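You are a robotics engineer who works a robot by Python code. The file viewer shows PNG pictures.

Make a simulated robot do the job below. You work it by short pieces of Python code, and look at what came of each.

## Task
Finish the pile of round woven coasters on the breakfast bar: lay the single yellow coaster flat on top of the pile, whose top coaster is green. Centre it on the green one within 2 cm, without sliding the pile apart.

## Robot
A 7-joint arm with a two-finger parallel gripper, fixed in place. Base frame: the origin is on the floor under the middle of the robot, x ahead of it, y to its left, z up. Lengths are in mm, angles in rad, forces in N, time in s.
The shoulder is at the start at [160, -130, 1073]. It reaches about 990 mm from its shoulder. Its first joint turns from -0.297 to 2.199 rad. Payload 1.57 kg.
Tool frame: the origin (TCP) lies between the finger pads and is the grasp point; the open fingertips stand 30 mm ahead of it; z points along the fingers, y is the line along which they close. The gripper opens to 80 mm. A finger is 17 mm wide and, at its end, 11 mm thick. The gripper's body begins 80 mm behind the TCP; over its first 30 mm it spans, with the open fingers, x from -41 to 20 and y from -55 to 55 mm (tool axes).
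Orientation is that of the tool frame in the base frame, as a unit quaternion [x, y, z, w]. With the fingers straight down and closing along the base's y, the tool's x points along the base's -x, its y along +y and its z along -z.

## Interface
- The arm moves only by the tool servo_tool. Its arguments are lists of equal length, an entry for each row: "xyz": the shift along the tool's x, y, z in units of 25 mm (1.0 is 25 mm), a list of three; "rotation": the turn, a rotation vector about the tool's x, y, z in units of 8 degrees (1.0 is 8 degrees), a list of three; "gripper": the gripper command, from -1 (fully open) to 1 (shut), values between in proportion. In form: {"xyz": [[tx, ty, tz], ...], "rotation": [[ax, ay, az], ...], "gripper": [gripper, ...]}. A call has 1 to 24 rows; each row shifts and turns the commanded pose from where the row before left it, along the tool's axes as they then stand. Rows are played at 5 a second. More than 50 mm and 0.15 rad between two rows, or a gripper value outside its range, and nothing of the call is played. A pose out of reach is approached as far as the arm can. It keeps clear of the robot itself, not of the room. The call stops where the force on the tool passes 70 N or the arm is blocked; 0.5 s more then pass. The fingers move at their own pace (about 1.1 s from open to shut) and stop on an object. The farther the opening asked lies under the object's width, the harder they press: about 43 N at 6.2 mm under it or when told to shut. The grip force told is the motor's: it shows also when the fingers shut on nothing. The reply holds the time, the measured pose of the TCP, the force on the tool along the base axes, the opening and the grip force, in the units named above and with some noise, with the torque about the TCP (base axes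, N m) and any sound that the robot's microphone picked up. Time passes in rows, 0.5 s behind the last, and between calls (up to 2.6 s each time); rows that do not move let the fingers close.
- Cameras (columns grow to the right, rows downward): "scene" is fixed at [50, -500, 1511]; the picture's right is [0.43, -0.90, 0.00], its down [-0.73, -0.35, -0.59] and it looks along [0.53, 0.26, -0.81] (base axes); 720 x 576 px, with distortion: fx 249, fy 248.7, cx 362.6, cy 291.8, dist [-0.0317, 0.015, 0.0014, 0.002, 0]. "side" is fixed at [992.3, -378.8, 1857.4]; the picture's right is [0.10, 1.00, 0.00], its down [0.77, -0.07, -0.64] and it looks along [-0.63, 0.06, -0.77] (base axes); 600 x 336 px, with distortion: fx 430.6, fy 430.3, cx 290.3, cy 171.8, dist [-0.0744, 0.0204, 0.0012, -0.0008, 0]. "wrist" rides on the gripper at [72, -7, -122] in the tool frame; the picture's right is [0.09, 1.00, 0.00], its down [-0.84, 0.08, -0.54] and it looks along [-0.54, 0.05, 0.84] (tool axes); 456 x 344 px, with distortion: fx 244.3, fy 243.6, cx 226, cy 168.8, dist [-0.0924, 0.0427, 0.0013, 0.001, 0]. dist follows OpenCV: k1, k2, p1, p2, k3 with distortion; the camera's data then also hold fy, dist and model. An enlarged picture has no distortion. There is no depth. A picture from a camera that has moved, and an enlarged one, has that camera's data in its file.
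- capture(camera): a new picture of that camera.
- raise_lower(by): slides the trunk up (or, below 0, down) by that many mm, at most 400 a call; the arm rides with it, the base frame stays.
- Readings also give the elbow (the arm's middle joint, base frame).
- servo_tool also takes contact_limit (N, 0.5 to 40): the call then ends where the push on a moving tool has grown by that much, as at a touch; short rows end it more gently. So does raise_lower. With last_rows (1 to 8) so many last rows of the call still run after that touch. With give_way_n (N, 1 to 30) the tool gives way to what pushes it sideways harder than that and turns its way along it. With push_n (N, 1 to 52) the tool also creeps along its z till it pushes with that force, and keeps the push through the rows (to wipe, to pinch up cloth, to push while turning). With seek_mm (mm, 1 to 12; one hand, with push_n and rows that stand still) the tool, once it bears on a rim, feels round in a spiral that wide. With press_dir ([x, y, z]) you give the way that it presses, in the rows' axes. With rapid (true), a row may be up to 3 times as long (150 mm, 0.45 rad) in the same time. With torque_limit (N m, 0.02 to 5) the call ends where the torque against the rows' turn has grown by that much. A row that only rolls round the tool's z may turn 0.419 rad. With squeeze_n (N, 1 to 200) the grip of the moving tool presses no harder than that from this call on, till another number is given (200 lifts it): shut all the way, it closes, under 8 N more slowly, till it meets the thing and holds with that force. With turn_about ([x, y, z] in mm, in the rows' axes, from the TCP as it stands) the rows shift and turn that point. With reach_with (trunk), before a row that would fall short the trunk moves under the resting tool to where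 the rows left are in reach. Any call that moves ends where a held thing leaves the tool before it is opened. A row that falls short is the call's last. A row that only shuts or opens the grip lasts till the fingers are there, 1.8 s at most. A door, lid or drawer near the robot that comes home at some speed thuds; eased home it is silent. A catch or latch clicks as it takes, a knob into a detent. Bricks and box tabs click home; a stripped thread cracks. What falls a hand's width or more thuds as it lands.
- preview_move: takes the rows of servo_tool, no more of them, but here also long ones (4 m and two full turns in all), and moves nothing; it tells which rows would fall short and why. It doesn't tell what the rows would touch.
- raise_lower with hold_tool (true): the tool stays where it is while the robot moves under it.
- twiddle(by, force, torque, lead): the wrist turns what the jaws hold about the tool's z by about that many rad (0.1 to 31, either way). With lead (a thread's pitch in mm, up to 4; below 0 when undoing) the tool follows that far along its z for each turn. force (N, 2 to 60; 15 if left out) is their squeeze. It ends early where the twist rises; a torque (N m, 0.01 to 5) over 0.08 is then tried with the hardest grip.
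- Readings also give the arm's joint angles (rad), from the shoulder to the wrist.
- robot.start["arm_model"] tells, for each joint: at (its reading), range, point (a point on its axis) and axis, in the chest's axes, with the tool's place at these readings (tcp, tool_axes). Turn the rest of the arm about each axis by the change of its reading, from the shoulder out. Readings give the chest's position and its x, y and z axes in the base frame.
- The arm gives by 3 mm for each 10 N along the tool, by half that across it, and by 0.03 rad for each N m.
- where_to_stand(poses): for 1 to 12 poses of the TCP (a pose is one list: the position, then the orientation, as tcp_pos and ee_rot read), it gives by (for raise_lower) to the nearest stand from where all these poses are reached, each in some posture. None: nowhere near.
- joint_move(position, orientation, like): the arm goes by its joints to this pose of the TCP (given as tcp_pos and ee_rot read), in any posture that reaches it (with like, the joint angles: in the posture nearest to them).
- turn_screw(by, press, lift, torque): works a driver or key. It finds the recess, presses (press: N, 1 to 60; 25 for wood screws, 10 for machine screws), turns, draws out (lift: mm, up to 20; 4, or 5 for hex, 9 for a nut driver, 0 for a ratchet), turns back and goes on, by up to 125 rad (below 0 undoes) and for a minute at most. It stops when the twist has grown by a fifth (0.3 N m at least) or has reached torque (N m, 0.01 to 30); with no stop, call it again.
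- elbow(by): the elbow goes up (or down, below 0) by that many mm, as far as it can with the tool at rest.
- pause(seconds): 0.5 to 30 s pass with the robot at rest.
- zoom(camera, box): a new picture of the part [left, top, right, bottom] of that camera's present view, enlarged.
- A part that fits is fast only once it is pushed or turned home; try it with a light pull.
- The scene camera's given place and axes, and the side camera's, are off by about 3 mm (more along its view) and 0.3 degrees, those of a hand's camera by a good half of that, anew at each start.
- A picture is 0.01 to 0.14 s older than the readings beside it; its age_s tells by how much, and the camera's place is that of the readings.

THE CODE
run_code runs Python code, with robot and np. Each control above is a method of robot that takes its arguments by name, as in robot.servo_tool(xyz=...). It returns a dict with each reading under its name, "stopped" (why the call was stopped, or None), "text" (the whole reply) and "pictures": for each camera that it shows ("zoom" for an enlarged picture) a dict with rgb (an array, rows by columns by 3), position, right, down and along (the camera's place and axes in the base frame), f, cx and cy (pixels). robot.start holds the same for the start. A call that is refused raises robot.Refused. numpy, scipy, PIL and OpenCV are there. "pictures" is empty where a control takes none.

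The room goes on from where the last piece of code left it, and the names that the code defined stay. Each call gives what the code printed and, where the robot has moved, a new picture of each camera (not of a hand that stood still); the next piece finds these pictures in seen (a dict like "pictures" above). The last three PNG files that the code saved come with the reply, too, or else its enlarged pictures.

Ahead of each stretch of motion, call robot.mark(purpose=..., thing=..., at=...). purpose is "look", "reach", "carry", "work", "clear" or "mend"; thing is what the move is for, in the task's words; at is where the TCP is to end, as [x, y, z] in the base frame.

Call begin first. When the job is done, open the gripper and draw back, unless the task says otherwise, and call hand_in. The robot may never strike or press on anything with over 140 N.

Request:
begin()

```text
The code runs in /workdir/runs/start0.
time_s: 0.0
tcp_pos: [710.3, -35.3, 1237.2]
ee_rot: [0.001, 1.0, 0.0, 0.0]
force: [0.6, 0.0, 0.0]
ft_torque: [0.02, -0.01, -0.01]
opening: 80.0
grip_force: 0.0
joint angles: [-0.154, 0.419, 0.026, 1.157, -0.01, 1.567, 0.178]
elbow: [356.0, -100.3, 1426.7]
trunk travel left (down, up): [-648.0, 142.0]
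chest position: [160.6, -0.5, 1072.9]
chest axes: [[1.0, -0.0004, -0.0005], [0.0004, 1.0, -0.0003], [0.0005, 0.0003, 1.0]]
at 0 s; pictures: scene, wrist, side
```

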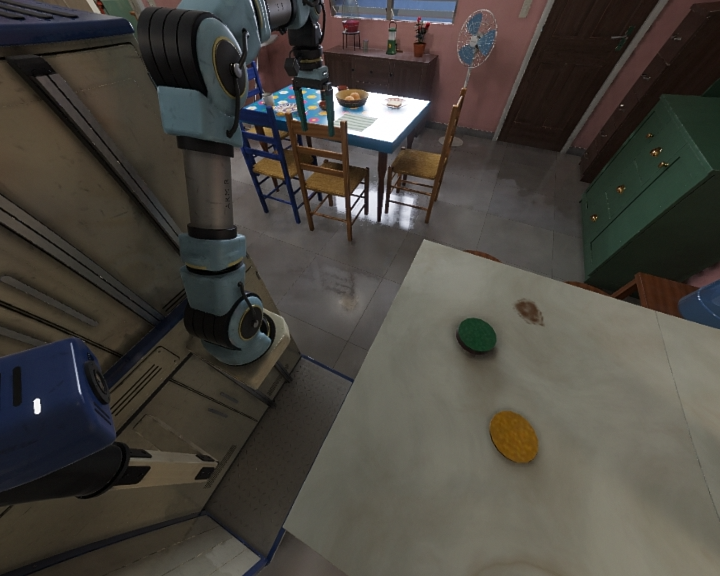

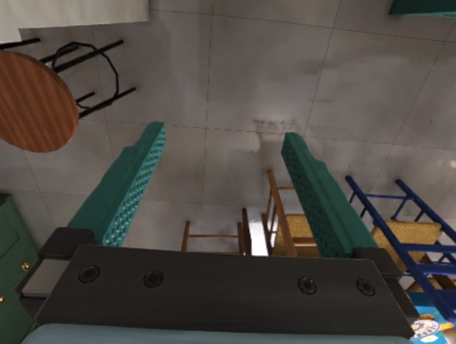

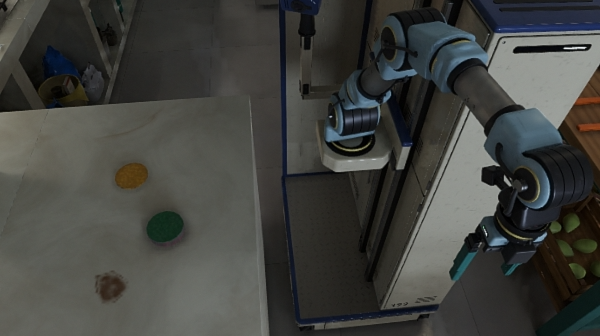

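```python
print(robot.start.keys())
print(robot.start['arm_model'])
from PIL import Image
Z={}
for n,(c,b) in {'sy':('scene',[474,400,554,474]),'sg':('scene',[440,300,514,374]),'dy':('side',[100,150,164,200]),'dg':('side',[135,200,199,256])}.items():
    r=robot.zoom(camera=c,box=b)
    p=r['pictures']['zoom']; Z[n]=p
    print(n,{k:(v if k!='rgb' else v.shape) for k,v in p.items()})
    Image.fromarray(p['rgb']).save(n+'.png')
print({c:{k:(v if k!='rgb' else v.shape) for k,v in p.items()} for c,p in robot.start['pictures'].items()})
```

```text
dict_keys(['stopped', 'text', 'time_s', 'tcp_pos', 'ee_rot', 'force', 'ft_torque', 'opening', 'grip_force', 'joint angles', 'elbow', 'trunk travel left (down, up)', 'chest position', 'chest axes', 'pictures', 'arm_model'])
{'at': [-0.15359, 0.41836, 0.02583, 1.15663, -0.01065, 1.56661, 0.17785], 'range': [[-0.2618, 2.16421], [-0.31416, 2.70526], [-2.56563, 2.56563], [0.03491, 2.56563], [-2.86234, 2.86234], [-2.00713, 2.00713], [-3.00197, 3.00197]], 'point': [[-0.5, -130.3, -99.6], [-0.6, -130.3, 0.4], [47.9, -122.8, 110.9], [196.0, -98.9, 352.8], [308.7, -79.1, 391.4], [547.8, -36.3, 390.6], [547.9, -36.3, 320.6]], 'axis': [[0.0005, 0.0003, -1.0], [-0.1529, 0.9882, 0.0002], [0.4009, 0.0619, 0.914], [-0.1763, 0.9843, 0.0107], [0.9843, 0.1763, -0.0034], [-0.1763, 0.9843, 0.0], [0.0007, 0.0001, -1.0]], 'slides': [False, False, False, False, False, False, False], 'tcp': [548.0, -36.3, 165.6], 'tool_axes': [[-1.0, 0.0006, -0.0007], [0.0006, 1.0, 0.0001], [0.0007, 0.0001, -1.0]]}
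sy {'position': array([  50., -500., 1511.]), 'right': array([ 0.4329, -0.9015,  0.    ]), 'down': array([-0.7268, -0.349 , -0.5915]), 'along': array([ 0.5333,  0.2561, -0.8063]), 'f': 1911.1, 'cx': -811.5, 'cy': -836.5, 'age_s': 0.049, 'rgb': (579, 720, 3)}
sg {'position': array([  50., -500., 1511.]), 'right': array([ 0.4329, -0.9015,  0.    ]), 'down': array([-0.7268, -0.349 , -0.5915]), 'along': array([ 0.5333,  0.2561, -0.8063]), 'f': 1928.1, 'cx': -530.5, 'cy': -63.0, 'age_s': 0.049, 'rgb': (579, 720, 3)}
dy {'position': array([ 992.3, -378.8, 1857.4]), 'right': array([0.0962, 0.9954, 0.    ]), 'down': array([ 0.7672, -0.0741, -0.6371]), 'along': array([-0.6342,  0.0613, -0.7707]), 'f': 2819.3, 'cx': 1347.2, 'cy': 145.3, 'age_s': 0.08, 'rgb': (332, 600, 3)}
dg {'position': array([ 992.3, -378.8, 1857.4]), 'right': array([0.0962, 0.9954, 0.    ]), 'down': array([ 0.7672, -0.0741, -0.6371]), 'along': array([-0.6342,  0.0613, -0.7707]), 'f': 2515.7, 'cx': 1026.0, 'cy': -165.6, 'age_s': 0.08, 'rgb': (332, 600, 3)}
{'scene': {'position': array([  50., -500., 1511.]), 'right': array([ 0.4329, -0.9015,  0.    ]), 'down': array([-0.7268, -0.349 , -0.5915]), 'along': array([ 0.5333,  0.2561, -0.8063]), 'f': 249.0, 'cx': 362.6, 'cy': 291.8, 'fy': 248.7, 'dist': array([-0.0317,  0.015 ,  0.0014,  0.002 ,  0.    ]), 'model': 'radial', 'age_s': 0.049, 'rgb': (576, 720, 3)}, 'wrist': {'position': array([ 639.1,  -42.2, 1358.8]), 'right': array([-9.190e-02,  9.957e-01, -3.000e-04]), 'down': array([0.8372, 0.0773, 0.5413]), 'along': array([ 0.539 ,  0.0495, -0.8408]), 'f': 244.3, 'cx': 226.0, 'cy': 168.8, 'fy': 243.6, 'dist': array([-0.0924,  0.0427,  0.0013,  0.001 ,  0.    ]), 'model': 'radial', 'age_s': 0.045, 'rgb': (344, 456, 3)}, 'side': {'position': array([ 992.3, -378.8, 1857.4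]), 'right': array([0.0962, 0.9954, 0.    ]), 'down': array([ 0.7672, -0.0741, -0.6371]), 'along': array([-0.6342,  0.0613, -0.7707]), 'f': 430.6, 'cx': 290.3, 'cy': 171.8, 'fy': 430.3, 'dist': array([-0.0744,  0.0204,  0.0012, -0.0008,  0.    ]), 'model': 'radial', 'age_s': 0.08, 'rgb': (336, 600, 3)}}
at 0 s; pictures: sg.png, dy.png, dg.png
```

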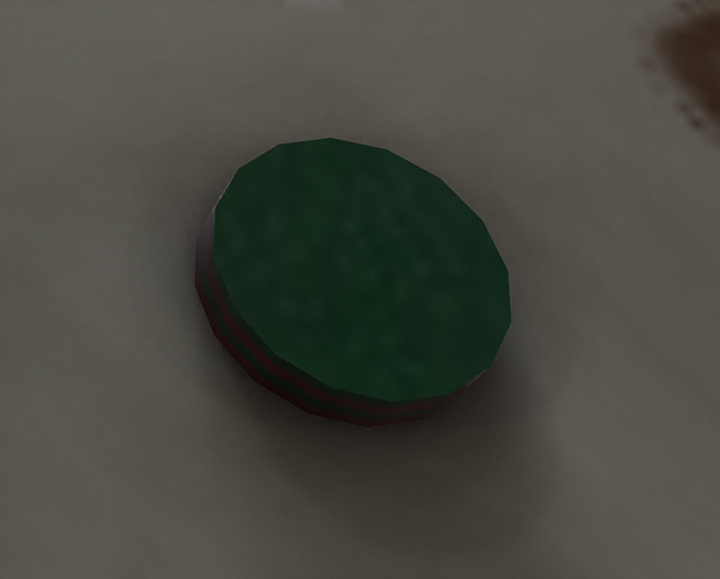

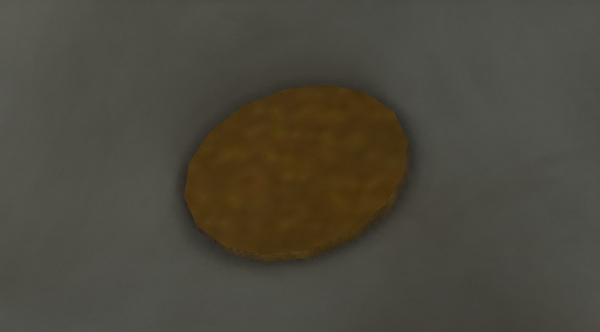

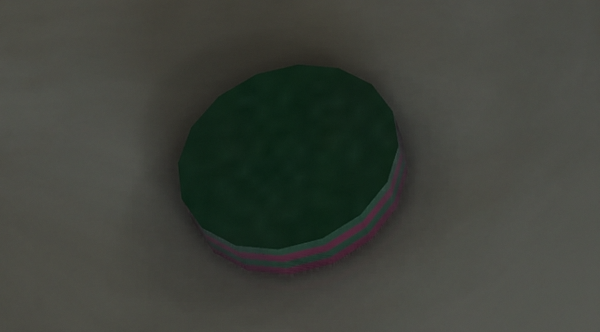

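View /workdir/runs/start0/sy.png

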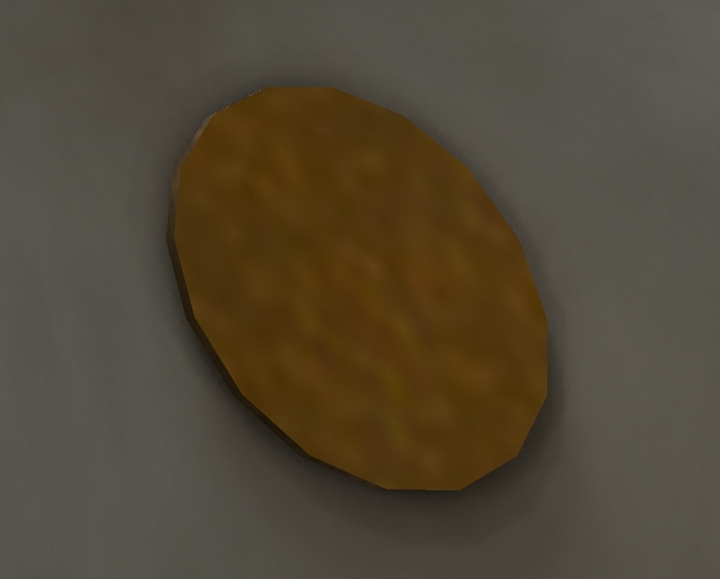

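```python
import cv2
from scipy.optimize import least_squares
def ray(p,u,v):
    if 'dist' in p:
        K=np.array([[p['f'],0,p['cx']],[0,p.get('fy',p['f']),p['cy']],[0,0,1]])
        x,y=cv2.undistortPoints(np.array([[[u,v]]],float),K,np.array(p['dist']))[0,0]
    else:
        x=(u-p['cx'])/p['f'];y=(v-p['cy'])/p['f']
    d=np.array(p['along'])+x*np.array(p['right'])+y*np.array(p['down'])
    return np.array(p['position']),d/np.linalg.norm(d)
def onz(p,u,v,z):
    o,d=ray(p,u,v); return o+d*(z-o[2])/d[2]
def proj(p,P):
    P=np.atleast_2d(P)-np.array(p['position'])
    c=np.stack([P@p['right'],P@p['down'],P@p['along']],1)
    K=np.array([[p['f'],0,p['cx']],[0,p.get('fy',p['f']),p['cy']],[0,0,1]])
    return cv2.projectPoints(c,np.zeros(3),np.zeros(3),K,np.array(p.get('dist',np.zeros(5))))[0][:,0]
def tri(*rs):
    A=np.zeros((3,3));b=np.zeros(3)
    for o,d in rs:
        M=np.eye(3)-np.outer(d,d);A+=M;b+=M@o
    P=np.linalg.solve(A,b)
    return P,[np.linalg.norm(np.cross(P-o,d)) for o,d in rs]
def circ(P):
    A=np.c_[2*P[:,:2],np.ones(len(P))];s=np.linalg.lstsq(A,(P[:,:2]**2).sum(1),rcond=None)[0]
    r=np.sqrt(s[2]+s[0]**2+s[1]**2)
    return s[:2].round(1),round(r,1),np.std(np.linalg.norm(P[:,:2]-s[:2],axis=1)).round(2)
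pts={'sy':[(265,87),(333,88),(403,114),(468,167),(519,238),(547,319),(547,396),(517,457),(461,490),(387,488),(309,454),(241,393),(194,316),(174,236),(180,166),(212,114)],
'sg':[(331,138),(387,150),(440,179),(483,221),(508,271),(511,321),(490,365),(448,393),(392,402),(332,387),(276,355),(234,308),(214,257),(215,208),(238,169),(279,145)],
'dy':[(185,195),(189,163),(208,132),(242,106),(284,89),(328,85),(367,93),(395,113),(408,142),(405,173),(385,205),(350,233),(307,250),(261,254),(222,245),(195,224)],
'dg':[(178,168),(188,135),(215,101),(255,76),(299,65),(341,68),(374,85),(394,113),(398,147),(388,182),(361,215),(322,239),(277,249),(235,246),(201,228),(181,200)]}
for z in [850,900,920,940,960,980,1000,1020,1050]:
    print(z,[ (n,circ(np.array([onz(Z[n],u,v,z) for u,v in pts[n]]))) for n in pts])
S=robot.start['pictures']
print(tri(ray(S['scene'],283,527),ray(S['side'],249,96)))
```

```text
850 [('sy', (array([ 265.3, -786.6]), np.float64(53.4), np.float64(0.17))), ('sg', (array([ 494.8, -660.1]), np.float64(54.9), np.float64(0.19))), ('dy', (array([ 129.9, -781.6]), np.float64(50.5), np.float64(0.23))), ('dg', (array([ 324.5, -662.4]), np.float64(51.2), np.float64(0.31)))]
900 [('sy', (array([ 249. , -764.9]), np.float64(49.4), np.float64(0.16))), ('sg', (array([ 461.2, -647.9]), np.float64(50.7), np.float64(0.17))), ('dy', (array([ 172.7, -761.6]), np.float64(48.0), np.float64(0.22))), ('dg', (array([ 357.6, -648.3]), np.float64(48.7), np.float64(0.3)))]
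920 [('sy', (array([ 242.5, -756.3]), np.float64(47.8), np.float64(0.16))), ('sg', (array([ 447.7, -643.1]), np.float64(49.1), np.float64(0.17))), ('dy', (array([ 189.8, -753.6]), np.float64(47.0), np.float64(0.21))), ('dg', (array([ 370.9, -642.7]), np.float64(47.6), np.float64(0.29)))]
940 [('sy', (array([ 236. , -747.6]), np.float64(46.2), np.float64(0.15))), ('sg', (array([ 434.3, -638.3]), np.float64(47.4), np.float64(0.16))), ('dy', (array([ 206.9, -745.6]), np.float64(46.0), np.float64(0.21))), ('dg', (array([ 384.2, -637. ]), np.float64(46.6), np.float64(0.28)))]
960 [('sy', (array([ 229.5, -738.9]), np.float64(44.6), np.float64(0.15))), ('sg', (array([ 420.8, -633.4]), np.float64(45.7), np.float64(0.15))), ('dy', (array([ 224.1, -737.6]), np.float64(45.0), np.float64(0.21))), ('dg', (array([ 397.4, -631.4]), np.float64(45.6), np.float64(0.28)))]
980 [('sy', (array([ 222.9, -730.3]), np.float64(42.9), np.float64(0.14))), ('sg', (array([ 407.3, -628.6]), np.float64(44.1), np.float64(0.15))), ('dy', (array([ 241.2, -729.6]), np.float64(44.0), np.float64(0.2))), ('dg', (array([ 410.7, -625.8]), np.float64(44.6), np.float64(0.27)))]
1000 [('sy', (array([ 216.4, -721.6]), np.float64(41.3), np.float64(0.13))), ('sg', (array([ 393.9, -623.7]), np.float64(42.4), np.float64(0.14))), ('dy', (array([ 258.3, -721.6]), np.float64(43.0), np.float64(0.2))), ('dg', (array([ 423.9, -620.1]), np.float64(43.6), np.float64(0.27)))]
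1020 [('sy', (array([ 209.9, -712.9]), np.float64(39.7), np.float64(0.13))), ('sg', (array([ 380.4, -618.9]), np.float64(40.8), np.float64(0.14))), ('dy', (array([ 275.4, -713.6]), np.float64(42.0), np.float64(0.19))), ('dg', (array([ 437.2, -614.5]), np.float64(42.6), np.float64(0.26)))]
1050 [('sy', (array([ 200.1, -699.9]), np.float64(37.3), np.float64(0.12))), ('sg', (array([ 360.2, -611.6]), np.float64(38.3), np.float64(0.13))), ('dy', (array([ 301.1, -701.6]), np.float64(40.5), np.float64(0.18))), ('dg', (array([ 457.1, -606.1]), np.float64(41.0), np.float64(0.25)))]
(array([ -73.8664283 , -410.34464092,  955.9780323 ]), [np.float64(2.4032328524111968), np.float64(2.4032328524109725)])
at 0 s; pictures: none, as the robot has not moved
```

```python
for n,(c,b) in {'wf':('wrist',[100,100,340,250]),'sf':('scene',[280,70,350,145]),'df':('side',[435,220,545,290])}.items():
    r=robot.zoom(camera=c,box=b)
    p=r['pictures']['zoom']; Z[n]=p
    Image.fromarray(p['rgb']).save(n+'.png')
for uv in [(283,527),(424,239),(719,330),(340,575)]:
    print('scene',uv,onz(S['scene'],*uv,958).round())
for uv in [(249,96),(268,335),(0,112)]:
    print('side',uv,onz(S['side'],*uv,958).round())
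```

```text
scene (283, 527) [ -73. -413.  958.]
scene (424, 239) [ 696. -412.  958.]
scene (719, 330) [  692. -1166.   958.]
scene (340, 575) [ -78. -522.  958.]
side (249, 96) [ -72. -408.  958.]
side (268, 335) [ 686. -396.  958.]
side (0, 112) [  -83. -1201.   958.]
at 0 s; pictures: wf.png, sf.png, df.png
```

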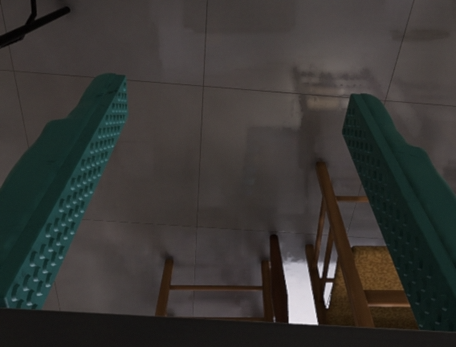

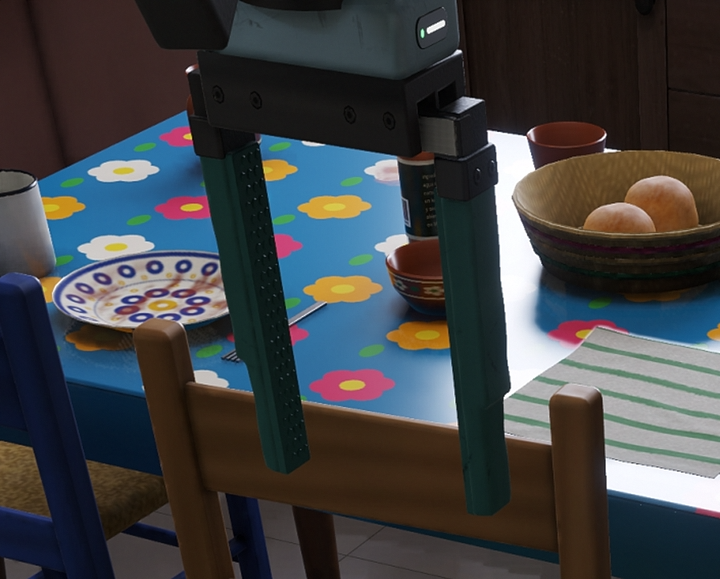

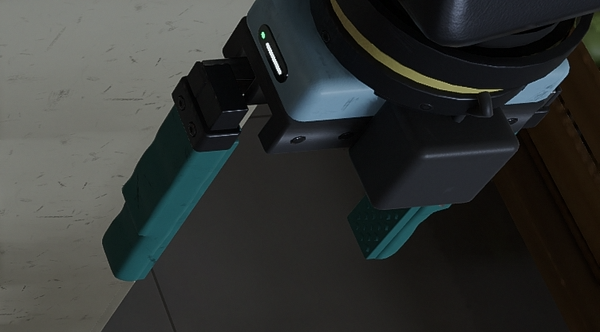

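```python
from scipy.spatial.transform import Rotation as Rot, Slerp
for n,z in [('sy',964),('dy',964),('sg',978),('dg',978)]:
    P=np.array([onz(Z[n],u,v,z) for u,v in pts[n]]);c,r,s=circ(P)
    a=np.arctan2(P[:,1]-c[1],P[:,0]-c[0])
    print(n,c,r,np.degrees(np.angle(np.exp(16j*a).mean())/16).round(1))
print('other tip',tri(ray(S['scene'],215,467),ray(S['side'],305,92)))
def Rdown(phi):
    # tool x points along base angle phi (deg), z down
    a=np.radians(phi);x=np.array([np.cos(a),np.sin(a),0]);z=np.array([0,0,-1.]);return Rot.from_matrix(np.c_[x,np.cross(z,x),z])
def rows(p0,R0,poses,g):
    xyz=[];rot=[];p=np.array(p0,float);R=R0
    for q,Q in poses:
        xyz.append((R.inv().apply(np.array(q)-p)/25).tolist());rot.append((np.degrees((R.inv()*Q).as_rotvec())/8).tolist());p=np.array(q,float);R=Q
    return dict(xyz=xyz,rotation=rot,gripper=list(g) if hasattr(g,'__len__') else [g]*len(poses))
def ease(n,k=4):
    w=np.array([min(1,(i+1)/(k+0.),(n-i)/(k+0.)) for i in range(n)]);return np.cumsum(w)/w.sum()
def bez(C,n,k=4):
    from scipy.special import comb
    C=np.array(C,float);m=len(C)-1;t=np.linspace(0,1,400)
    B=sum(comb(m,i)*((1-t)**(m-i)*t**i)[:,None]*C[i] for i in range(m+1))
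    L=np.r_[0,np.cumsum(np.linalg.norm(np.diff(B,axis=0),axis=1))]
    s=ease(n,k);return np.stack([np.interp(s*L[-1],L,B[:,j]) for j in range(3)],1),s
def path(st,C,R1,n,g,k=4):
    p0=np.array(st['tcp_pos']);R0=Rot.from_quat(st['ee_rot'])
    P,s=bez([p0]+list(C),n,k);sl=Slerp([0,1],Rot.concatenate([R0,R1]))
    return rows(p0,R0,[(P[i],sl(min(1,s[i]))) for i in range(n)],g)
st=robot.start
a=path(st,[[560,-560,1200],[228,-768,1050]],Rdown(90),24,-1)
print(max(np.linalg.norm(a['xyz'],axis=1))*25)
print(robot.preview_move(**a)['text'])
q=Rdown(90).as_quat().tolist()
print(robot.where_to_stand(poses=[[228,-768,988]+q,[409,-656,1010]+q])['text'])
```

```text
sy [ 228.2 -737.2] 44.2 -8.4
dy [ 227.5 -736. ] 44.8 -9.2
sg [ 408.7 -629.1] 44.3 -0.1
dg [ 409.3 -626.3] 44.7 0.2
other tip (array([ -65.63826461, -239.2988808 ,  957.97055268]), [np.float64(11.849419317477338), np.float64(11.849419317477349)])
43.823945675283966
every row is in reach
by: 100.0
at 0 s; pictures: scene, wrist, side
```

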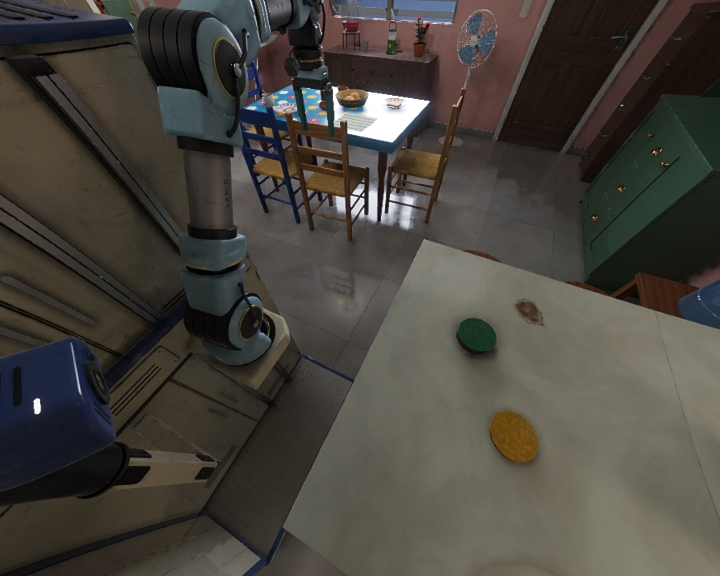

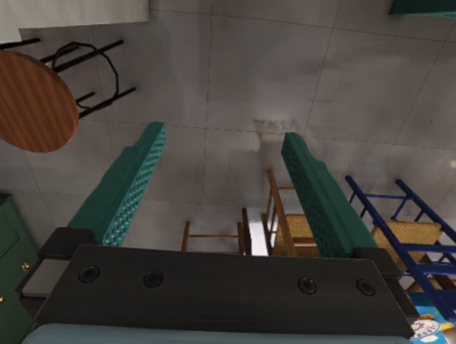

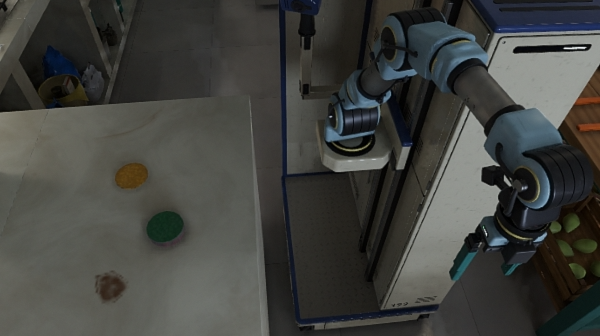

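```python
R0=Rot.from_quat(st['ee_rot']);RG=Rdown(92.5)
a=rows(st['tcp_pos'],R0,[([520,-480,1170],Rdown(135)),([229,-770,1050],RG),([229,-770,986],RG),([229,-765,1040],RG),([409,-656,1040],RG),([409,-656,1006],RG)],-1)
r=robot.preview_move(**a);print(r['text'],[k for k in r])
q=RG.as_quat().tolist()
for P in [[228,-768,988],[409,-656,1010],[228,-768,1050]]:
    print(P,robot.where_to_stand(poses=[P+q])['text'])
```

```text
every row is in reach ['stopped', 'text', 'every row is in reach', 'pictures']
[228, -768, 988] by: 100.0
[409, -656, 1010] by: 0.0
[228, -768, 1050] by: 100.0
at 0 s; pictures: scene, wrist, side
```

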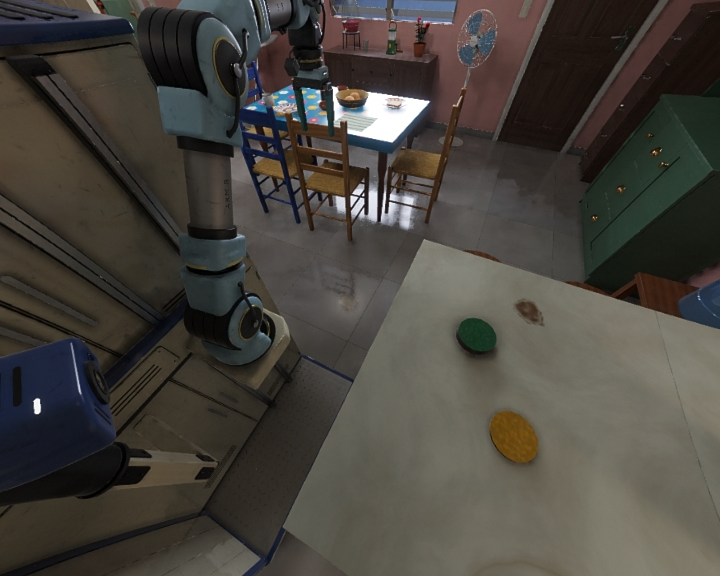

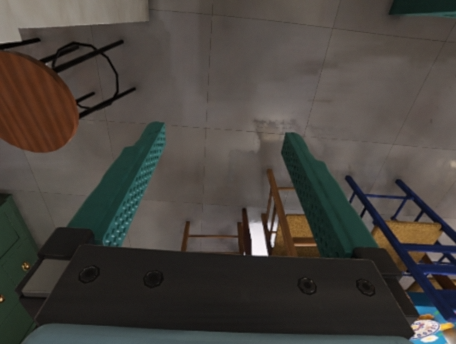

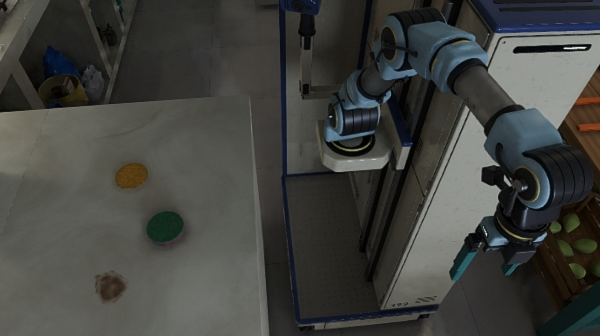

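```python
robot.mark(purpose='reach',thing='yellow coaster',at=[229,-768,989])
a=path(st,[[560,-480,1220],[229.4,-768,1130],[229.4,-768,1020]],RG,24,-1,k=3)
print(max(np.linalg.norm(a['xyz'],axis=1))*25)
pv=robot.preview_move(**a)['text'];print(pv)
if 'every row is in reach' in pv:
    st=robot.servo_tool(**a);print(st['text'])
```

```text
42.70576380198418
every row is in reach
time_s: 5.9
tcp_pos: [228.7, -770.2, 1021.9]
ee_rot: [0.691, 0.723, 0.001, 0.0]
force: [-0.2, -0.6, 0.4]
ft_torque: [-0.04, 0.01, -0.03]
opening: 80.0
grip_force: 0.0
joint angles: [1.183, 0.785, -0.515, 1.223, 0.38, 1.229, -0.173]
elbow: [259.9, -423.2, 1334.9]
joints allow a turn about the tool's z of: [3.491, -3.491]
trunk travel left (down, up): [-648.0, 142.0]
chest position: [160.5, -1.2, 1073.6]
chest axes: [[1.0, 0.0, -0.0003], [0.0, 1.0, 0.0006], [0.0003, -0.0006, 1.0]]
at 6 s; pictures: scene, wrist, side
```

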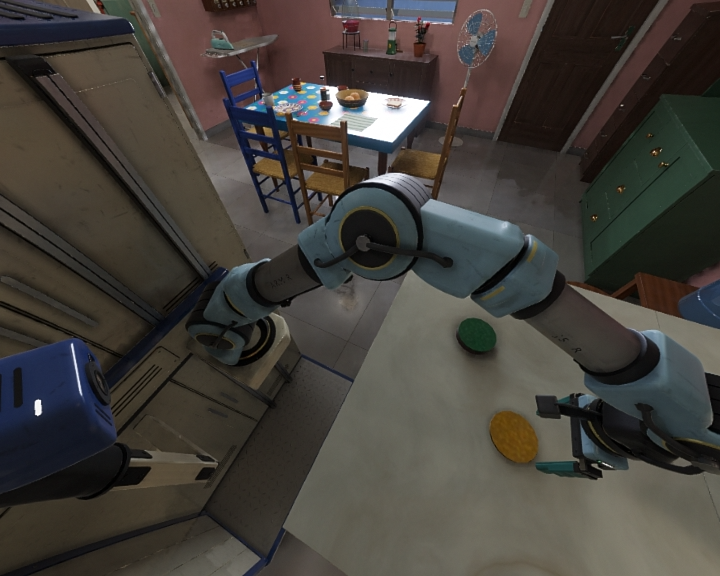

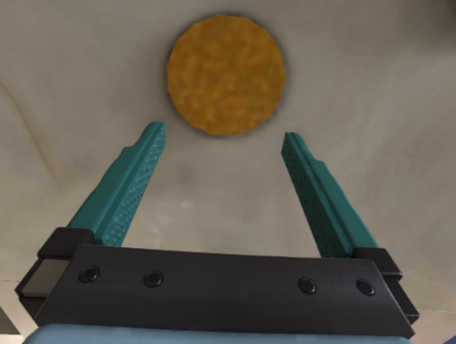

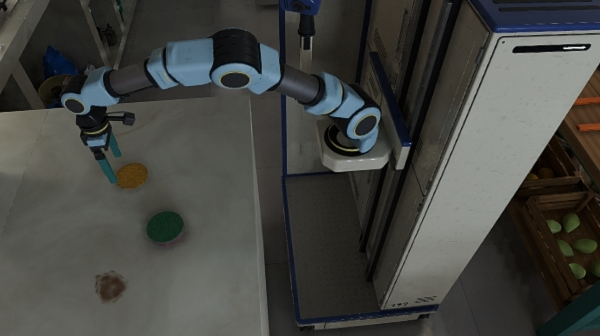

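```python
for n,(c,b) in {'wy':('wrist',[130,5,320,160]),'wl':('wrist',[130,105,200,160]),'wr':('wrist',[255,115,325,170])}.items():
    r=robot.zoom(camera=c,box=b)
    p=r['pictures']['zoom']; Z[n]=p
    Image.fromarray(p['rgb']).resize((p['rgb'].shape[1]*2,p['rgb'].shape[0]*2),Image.LANCZOS).save(n+'.png')
def ycont(p):
    h=cv2.cvtColor(p['rgb'],cv2.COLOR_RGB2HSV)
    m=((h[...,0]>10)&(h[...,0]<30)&(h[...,1]>140)).astype(np.uint8)
    c=max(cv2.findContours(m,cv2.RETR_EXTERNAL,cv2.CHAIN_APPROX_NONE)[0],key=cv2.contourArea)[:,0]
    return c
c=ycont(Z['wy'])
for z in [958,961,964,967]:
    print(z,circ(np.array([onz(Z['wy'],u,v,z) for u,v in c])))
print(r['text'])
```

```text
958 (array([ 225.7, -740.4]), np.float64(43.3), np.float64(0.26))
961 (array([ 225.6, -739.8]), np.float64(42.6), np.float64(0.26))
964 (array([ 225.5, -739.1]), np.float64(41.9), np.float64(0.25))
967 (array([ 225.4, -738.4]), np.float64(41.2), np.float64(0.25))
6.17 times; it has an f, cx and cy of its own
at 6 s; pictures: wy.png, wl.png, wr.png
```

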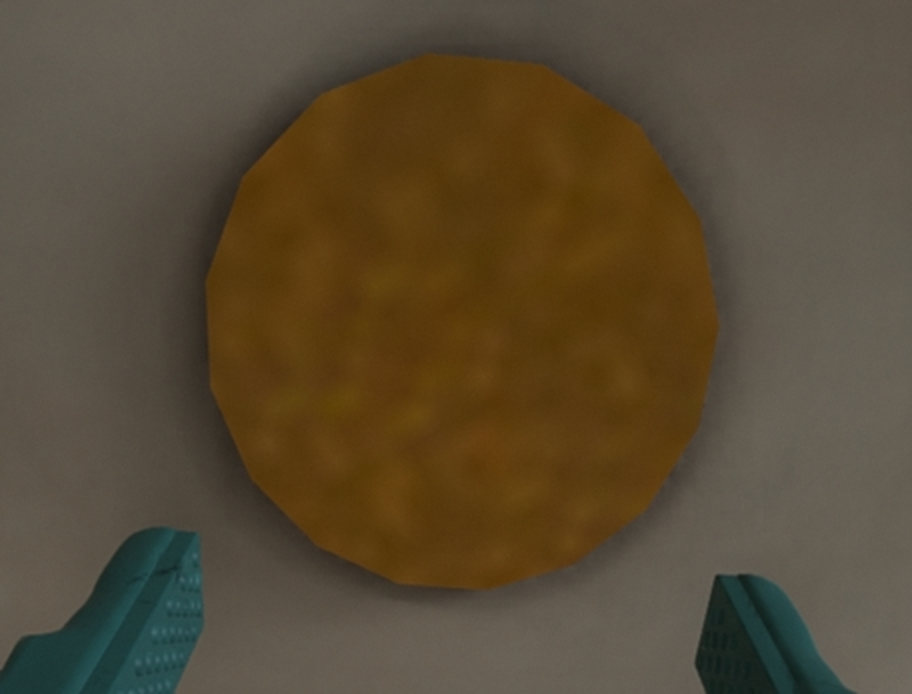

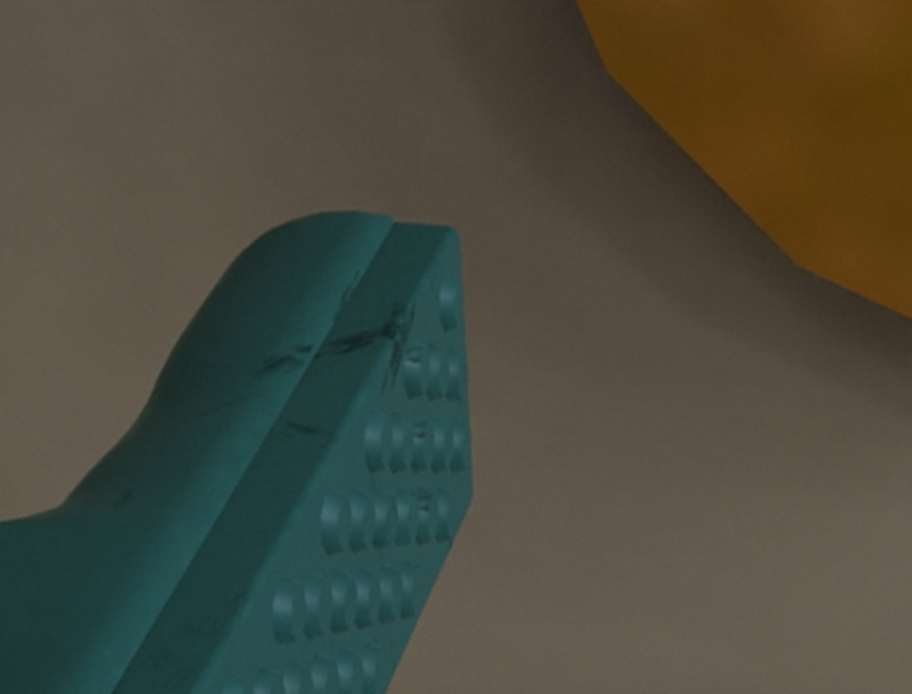

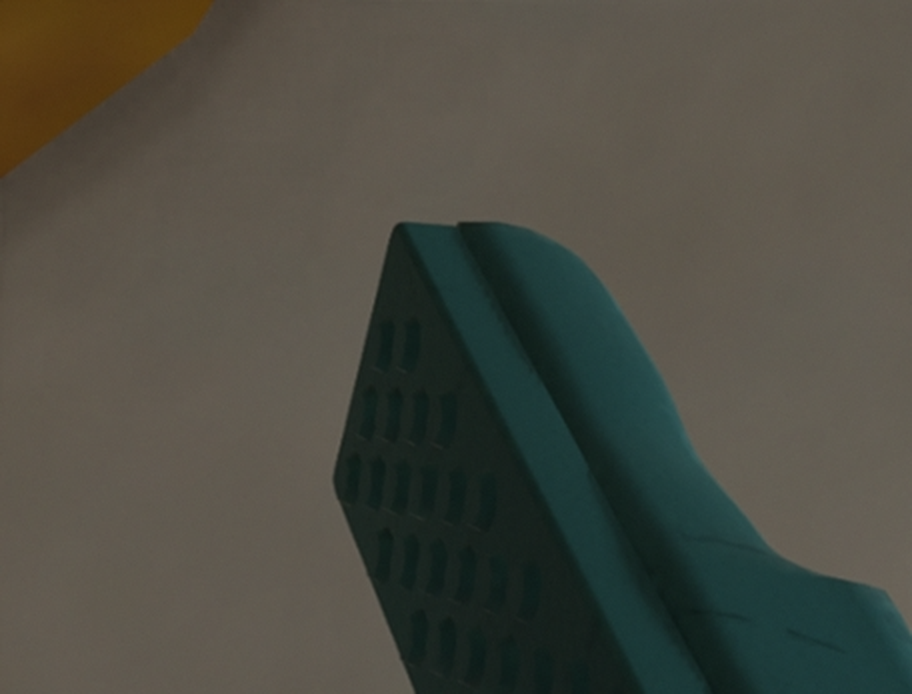

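```python
p0=np.array(st['tcp_pos']);R0=Rot.from_quat(st['ee_rot'])
for n,uv in [('wl',(459,228)),('wl',(473,497)),('wr',(396,222)),('wr',(333,483))]:
    print(n,R0.inv().apply(onz(Z[n],uv[0]/2-.25,uv[1]/2-.25,p0[2]-30)-p0).round(1))
V=[(430,54),(545,65),(640,125),(700,220),(718,325),(699,425),(646,510),(570,566),(486,589),(398,583),(316,545),(251,478),(211,386),(206,281),(243,177),(322,94)]
for z in [952,955,958,961]:
    P=np.array([R0.inv().apply(onz(Z['wy'],u/2-.25,v/2-.25,z)-p0) for u,v in V]);c,r,s=circ(P)
    a=np.arctan2(P[:,1]-c[1],P[:,0]-c[0])
    print(z,c,r,s,np.degrees(np.angle(np.exp(16j*a).mean())/16).round(1))
for n,(c,b) in {'s2':('scene',[480,395,600,495]),'d2':('side',[80,135,170,195])}.items():
    r=robot.zoom(camera=c,box=b)
    p=r['pictures']['zoom']; Z[n]=p
    im=np.clip(p['rgb']*1.6,0,255).astype(np.uint8)
    for x in (-8.5,8.5):
        for y in (-40,40):
            u,v=proj(p,p0+R0.apply([x,y,30]))[0];cv2.circle(im,(int(round(u)),int(round(v))),2,(255,0,0),-1)
    Image.fromarray(im).save(n+'.png')
```

```text
wl [  7.8 -39.8  30. ]
wl [ -8.2 -39.7  29.9]
wr [ 8.5 40.8 30.1]
wr [-7.7 40.9 30. ]
952 [28.4 -1.5] 45.3 0.1 10.7
955 [29.1 -1.5] 44.6 0.09 10.7
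958 [29.7 -1.6] 43.9 0.09 10.7
961 [30.4 -1.6] 43.2 0.09 10.7
at 6 s; pictures: s2.png, d2.png
```

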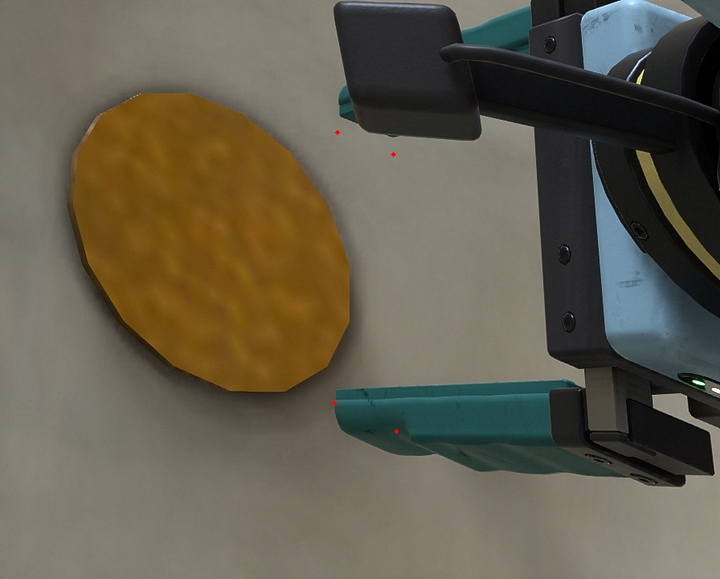

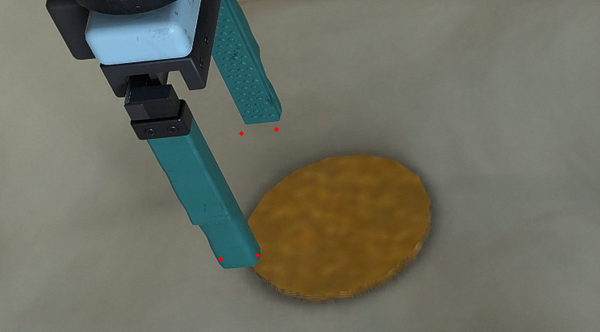

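```python
P,e=tri(ray(Z['s2'],337,389),ray(Z['d2'],281,120));off=P-(p0+R0.apply([8.3,-40,30]));print('fixed-cam offset',off,e)
cy=p0+R0.apply([29.3,-2.0,0])
xg=RG.apply([1,0,0]);g0=cy-32.5*xg
print(cy,g0)
robot.mark(purpose='reach',thing='yellow coaster',at=[float(g0[0]),float(g0[1]),983])
zs=[1017,1012,1007,1002,997,993,990,988,986.5,985,983.5,982,980.5,979,977.5,976]
poses=[(np.r_[p0[:2]+(g0[:2]-p0[:2])*min(1,(i+1)/4),z],RG) for i,z in enumerate(zs)]
st=robot.servo_tool(**rows(p0,R0,poses,-1),contact_limit=3);print(st['text'])
```

```text
fixed-cam offset [1.79477974 4.85612646 8.96622437] [np.float64(0.6642344938291667), np.float64(0.6642344938292538)]
[ 225.37653355 -741.02050107 1021.93759267] [ 226.79416364 -773.48956828 1021.93759267]
time_s: 9.4
tcp_pos: [227.5, -773.1, 980.0]
ee_rot: [0.691, 0.723, 0.0, -0.001]
force: [-0.1, 0.6, 0.5]
ft_torque: [-0.04, -0.01, 0.03]
opening: 80.0
grip_force: 0.0
joint angles: [1.194, 0.826, -0.496, 1.265, 0.394, 1.148, -0.19]
elbow: [256.5, -436.6, 1322.7]
joints allow a turn about the tool's z of: [3.491, -3.491]
trunk travel left (down, up): [-648.0, 142.0]
chest position: [160.5, -1.3, 1073.6]
chest axes: [[1.0, 0.0, -0.0003], [0.0, 1.0, 0.0006], [0.0003, -0.0006, 1.0]]
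stopped in row 15: the force on the tool changed by as much as was asked; the commanded pose now lies on the row's line, as far along as the tool got
at 9 s; pictures: scene, wrist, side
```

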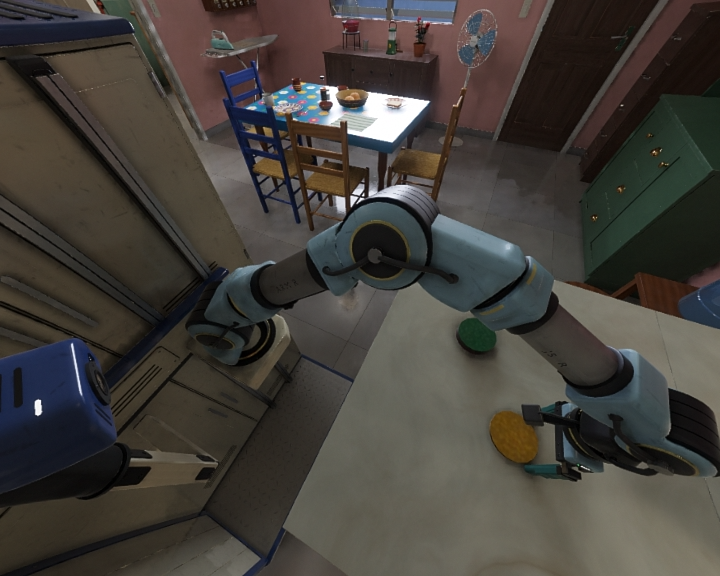

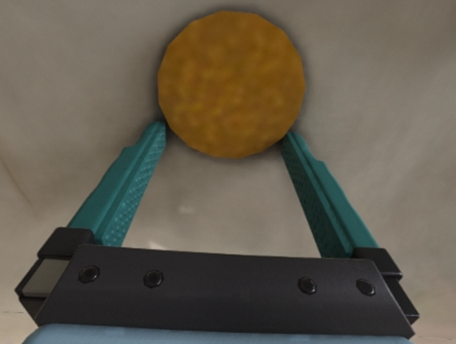

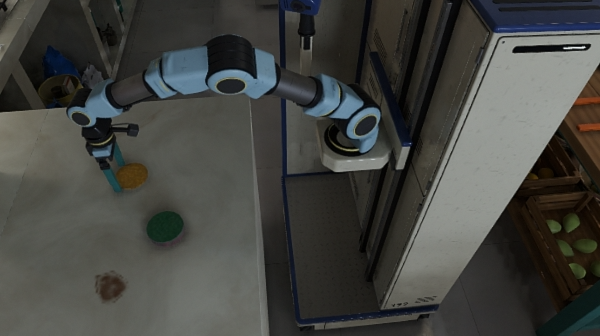

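```python
def wz(names=('wy','wl','wr')):
    B={'wy':('wrist',[120,0,340,175]),'wl':('wrist',[130,95,200,150]),'wr':('wrist',[255,105,325,160])}
    for n in names:
        c,b=B[n]
        p=robot.zoom(camera=c,box=b)['pictures']['zoom']; Z[n]=p
        Image.fromarray(np.clip(p['rgb']*1.4,0,255).astype(np.uint8)).resize((p['rgb'].shape[1]*2,p['rgb'].shape[0]*2),Image.LANCZOS).save(n+'.png')
def ytool(st,zs=(22,24,26)):
    p0=np.array(st['tcp_pos']);R0=Rot.from_quat(st['ee_rot'])
    c=ycont(Z['wy'])
    for z in zs:
        P=[]
        for u,v in c:
            o,d=ray(Z['wy'],u,v);o=R0.inv().apply(o-p0);d=R0.inv().apply(d);P.append(o+d*(z-o[2])/d[2])
        print(z,circ(np.array(P)))
wz();ytool(st)
```

```text
22 (array([33.4,  0.1]), np.float64(42.9), np.float64(0.29))
24 (array([32.8,  0.2]), np.float64(43.5), np.float64(0.29))
26 (array([32.3,  0.3]), np.float64(44.1), np.float64(0.29))
at 9 s; pictures: wy.png, wl.png, wr.png
```

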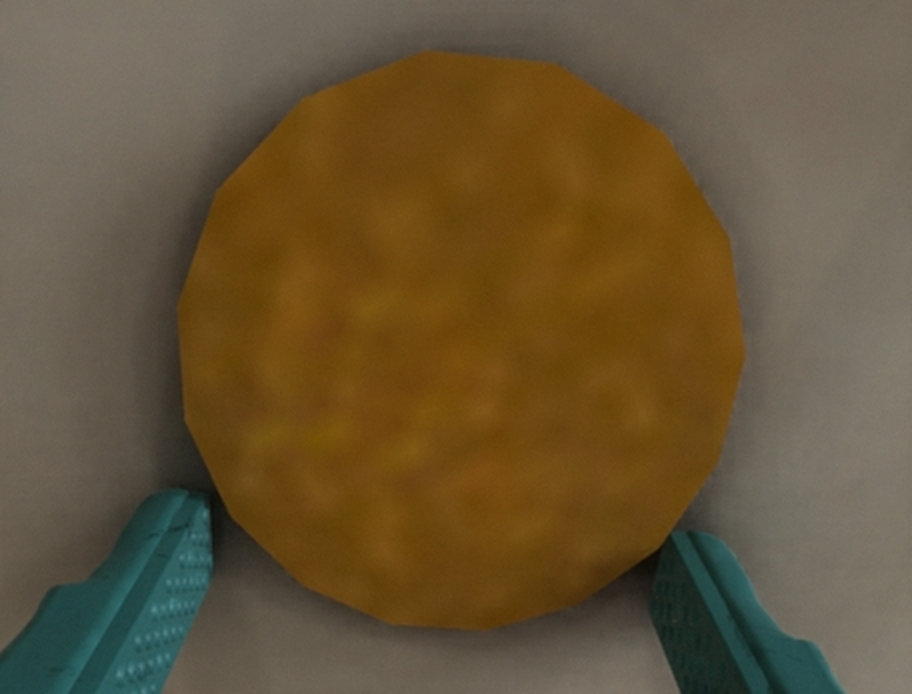

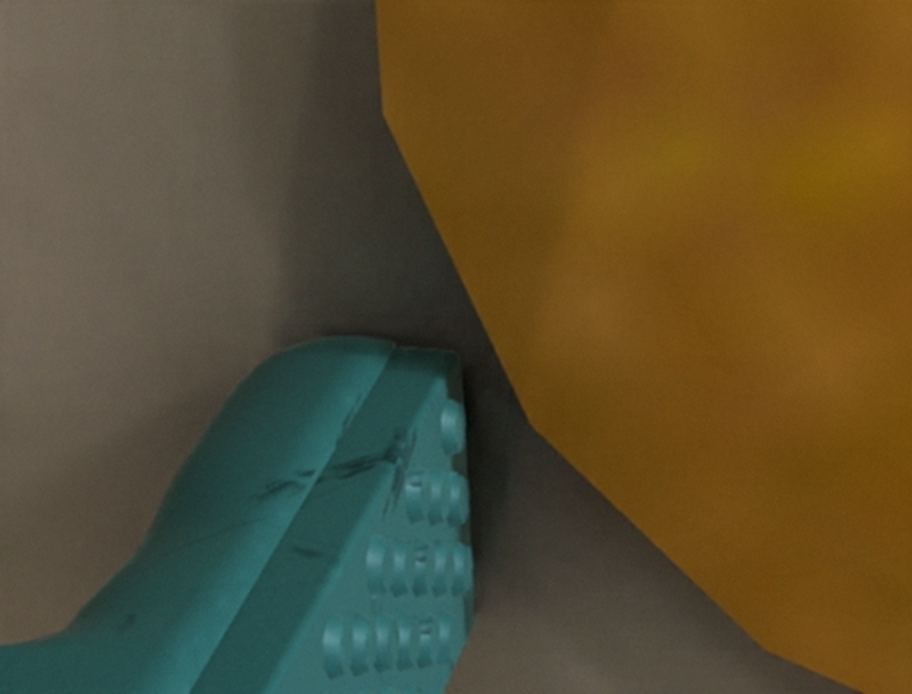

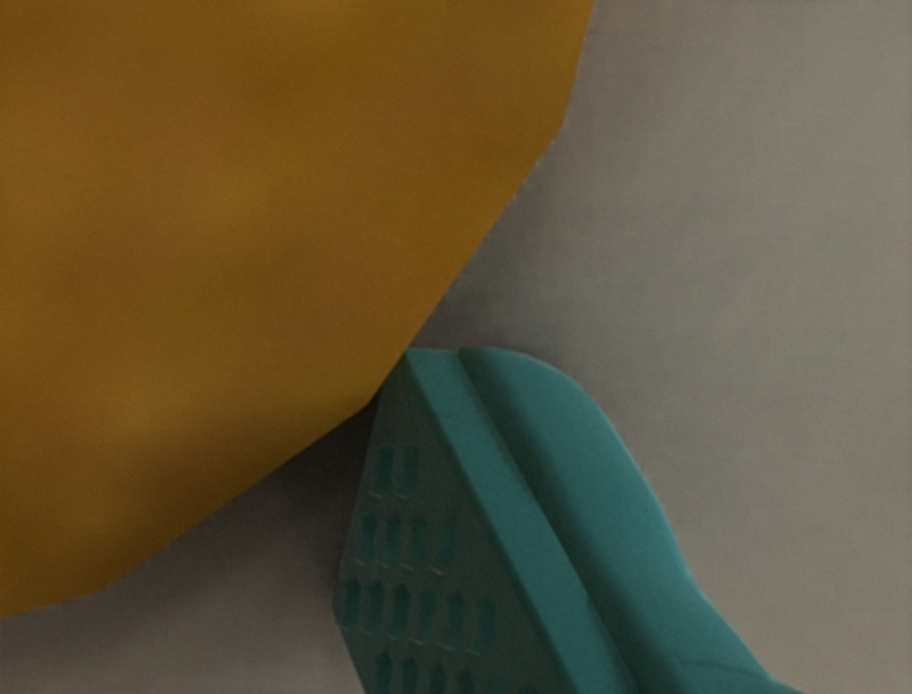

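```python
p0=np.array(st['tcp_pos'])
robot.mark(purpose='reach',thing='yellow coaster',at=(p0+7.5*xg+[0,0,.5]).tolist())
st=robot.servo_tool(xyz=[[2.5/25,0,-0.5/25],[2.5/25,0,0],[2.5/25,0,0],[0,0,0],[0,0,0],[0,0,0]],rotation=[[0,0,0]]*6,gripper=[-1,-1,-1,-1,-0.8,-0.8],squeeze_n=15)
print(st['text']);wz();ytool(st)
```

```text
time_s: 11.4
tcp_pos: [227.6, -765.0, 980.0]
ee_rot: [0.69, 0.724, 0.001, -0.002]
force: [0.8, 0.5, 0.6]
mean force: [0.0, 0.08, 0.17]
ft_torque: [-0.01, -0.01, -0.01]
opening: 73.9
grip_force: 10.6
joint angles: [1.183, 0.808, -0.497, 1.3, 0.391, 1.133, -0.192]
elbow: [263.6, -428.7, 1324.9]
joints allow a turn about the tool's z of: [3.491, -3.491]
trunk travel left (down, up): [-648.0, 142.0]
chest position: [160.5, -1.3, 1073.6]
chest axes: [[1.0, 0.0, -0.0003], [0.0, 1.0, 0.0006], [0.0003, -0.0006, 1.0]]
22 (array([26.9,  0.8]), np.float64(44.1), np.float64(2.25))
24 (array([26.3,  0.9]), np.float64(44.7), np.float64(2.28))
26 (array([25.7,  1. ]), np.float64(45.3), np.float64(2.31))
at 11 s; pictures: scene, wrist, side, wy.png, wl.png, wr.png
```

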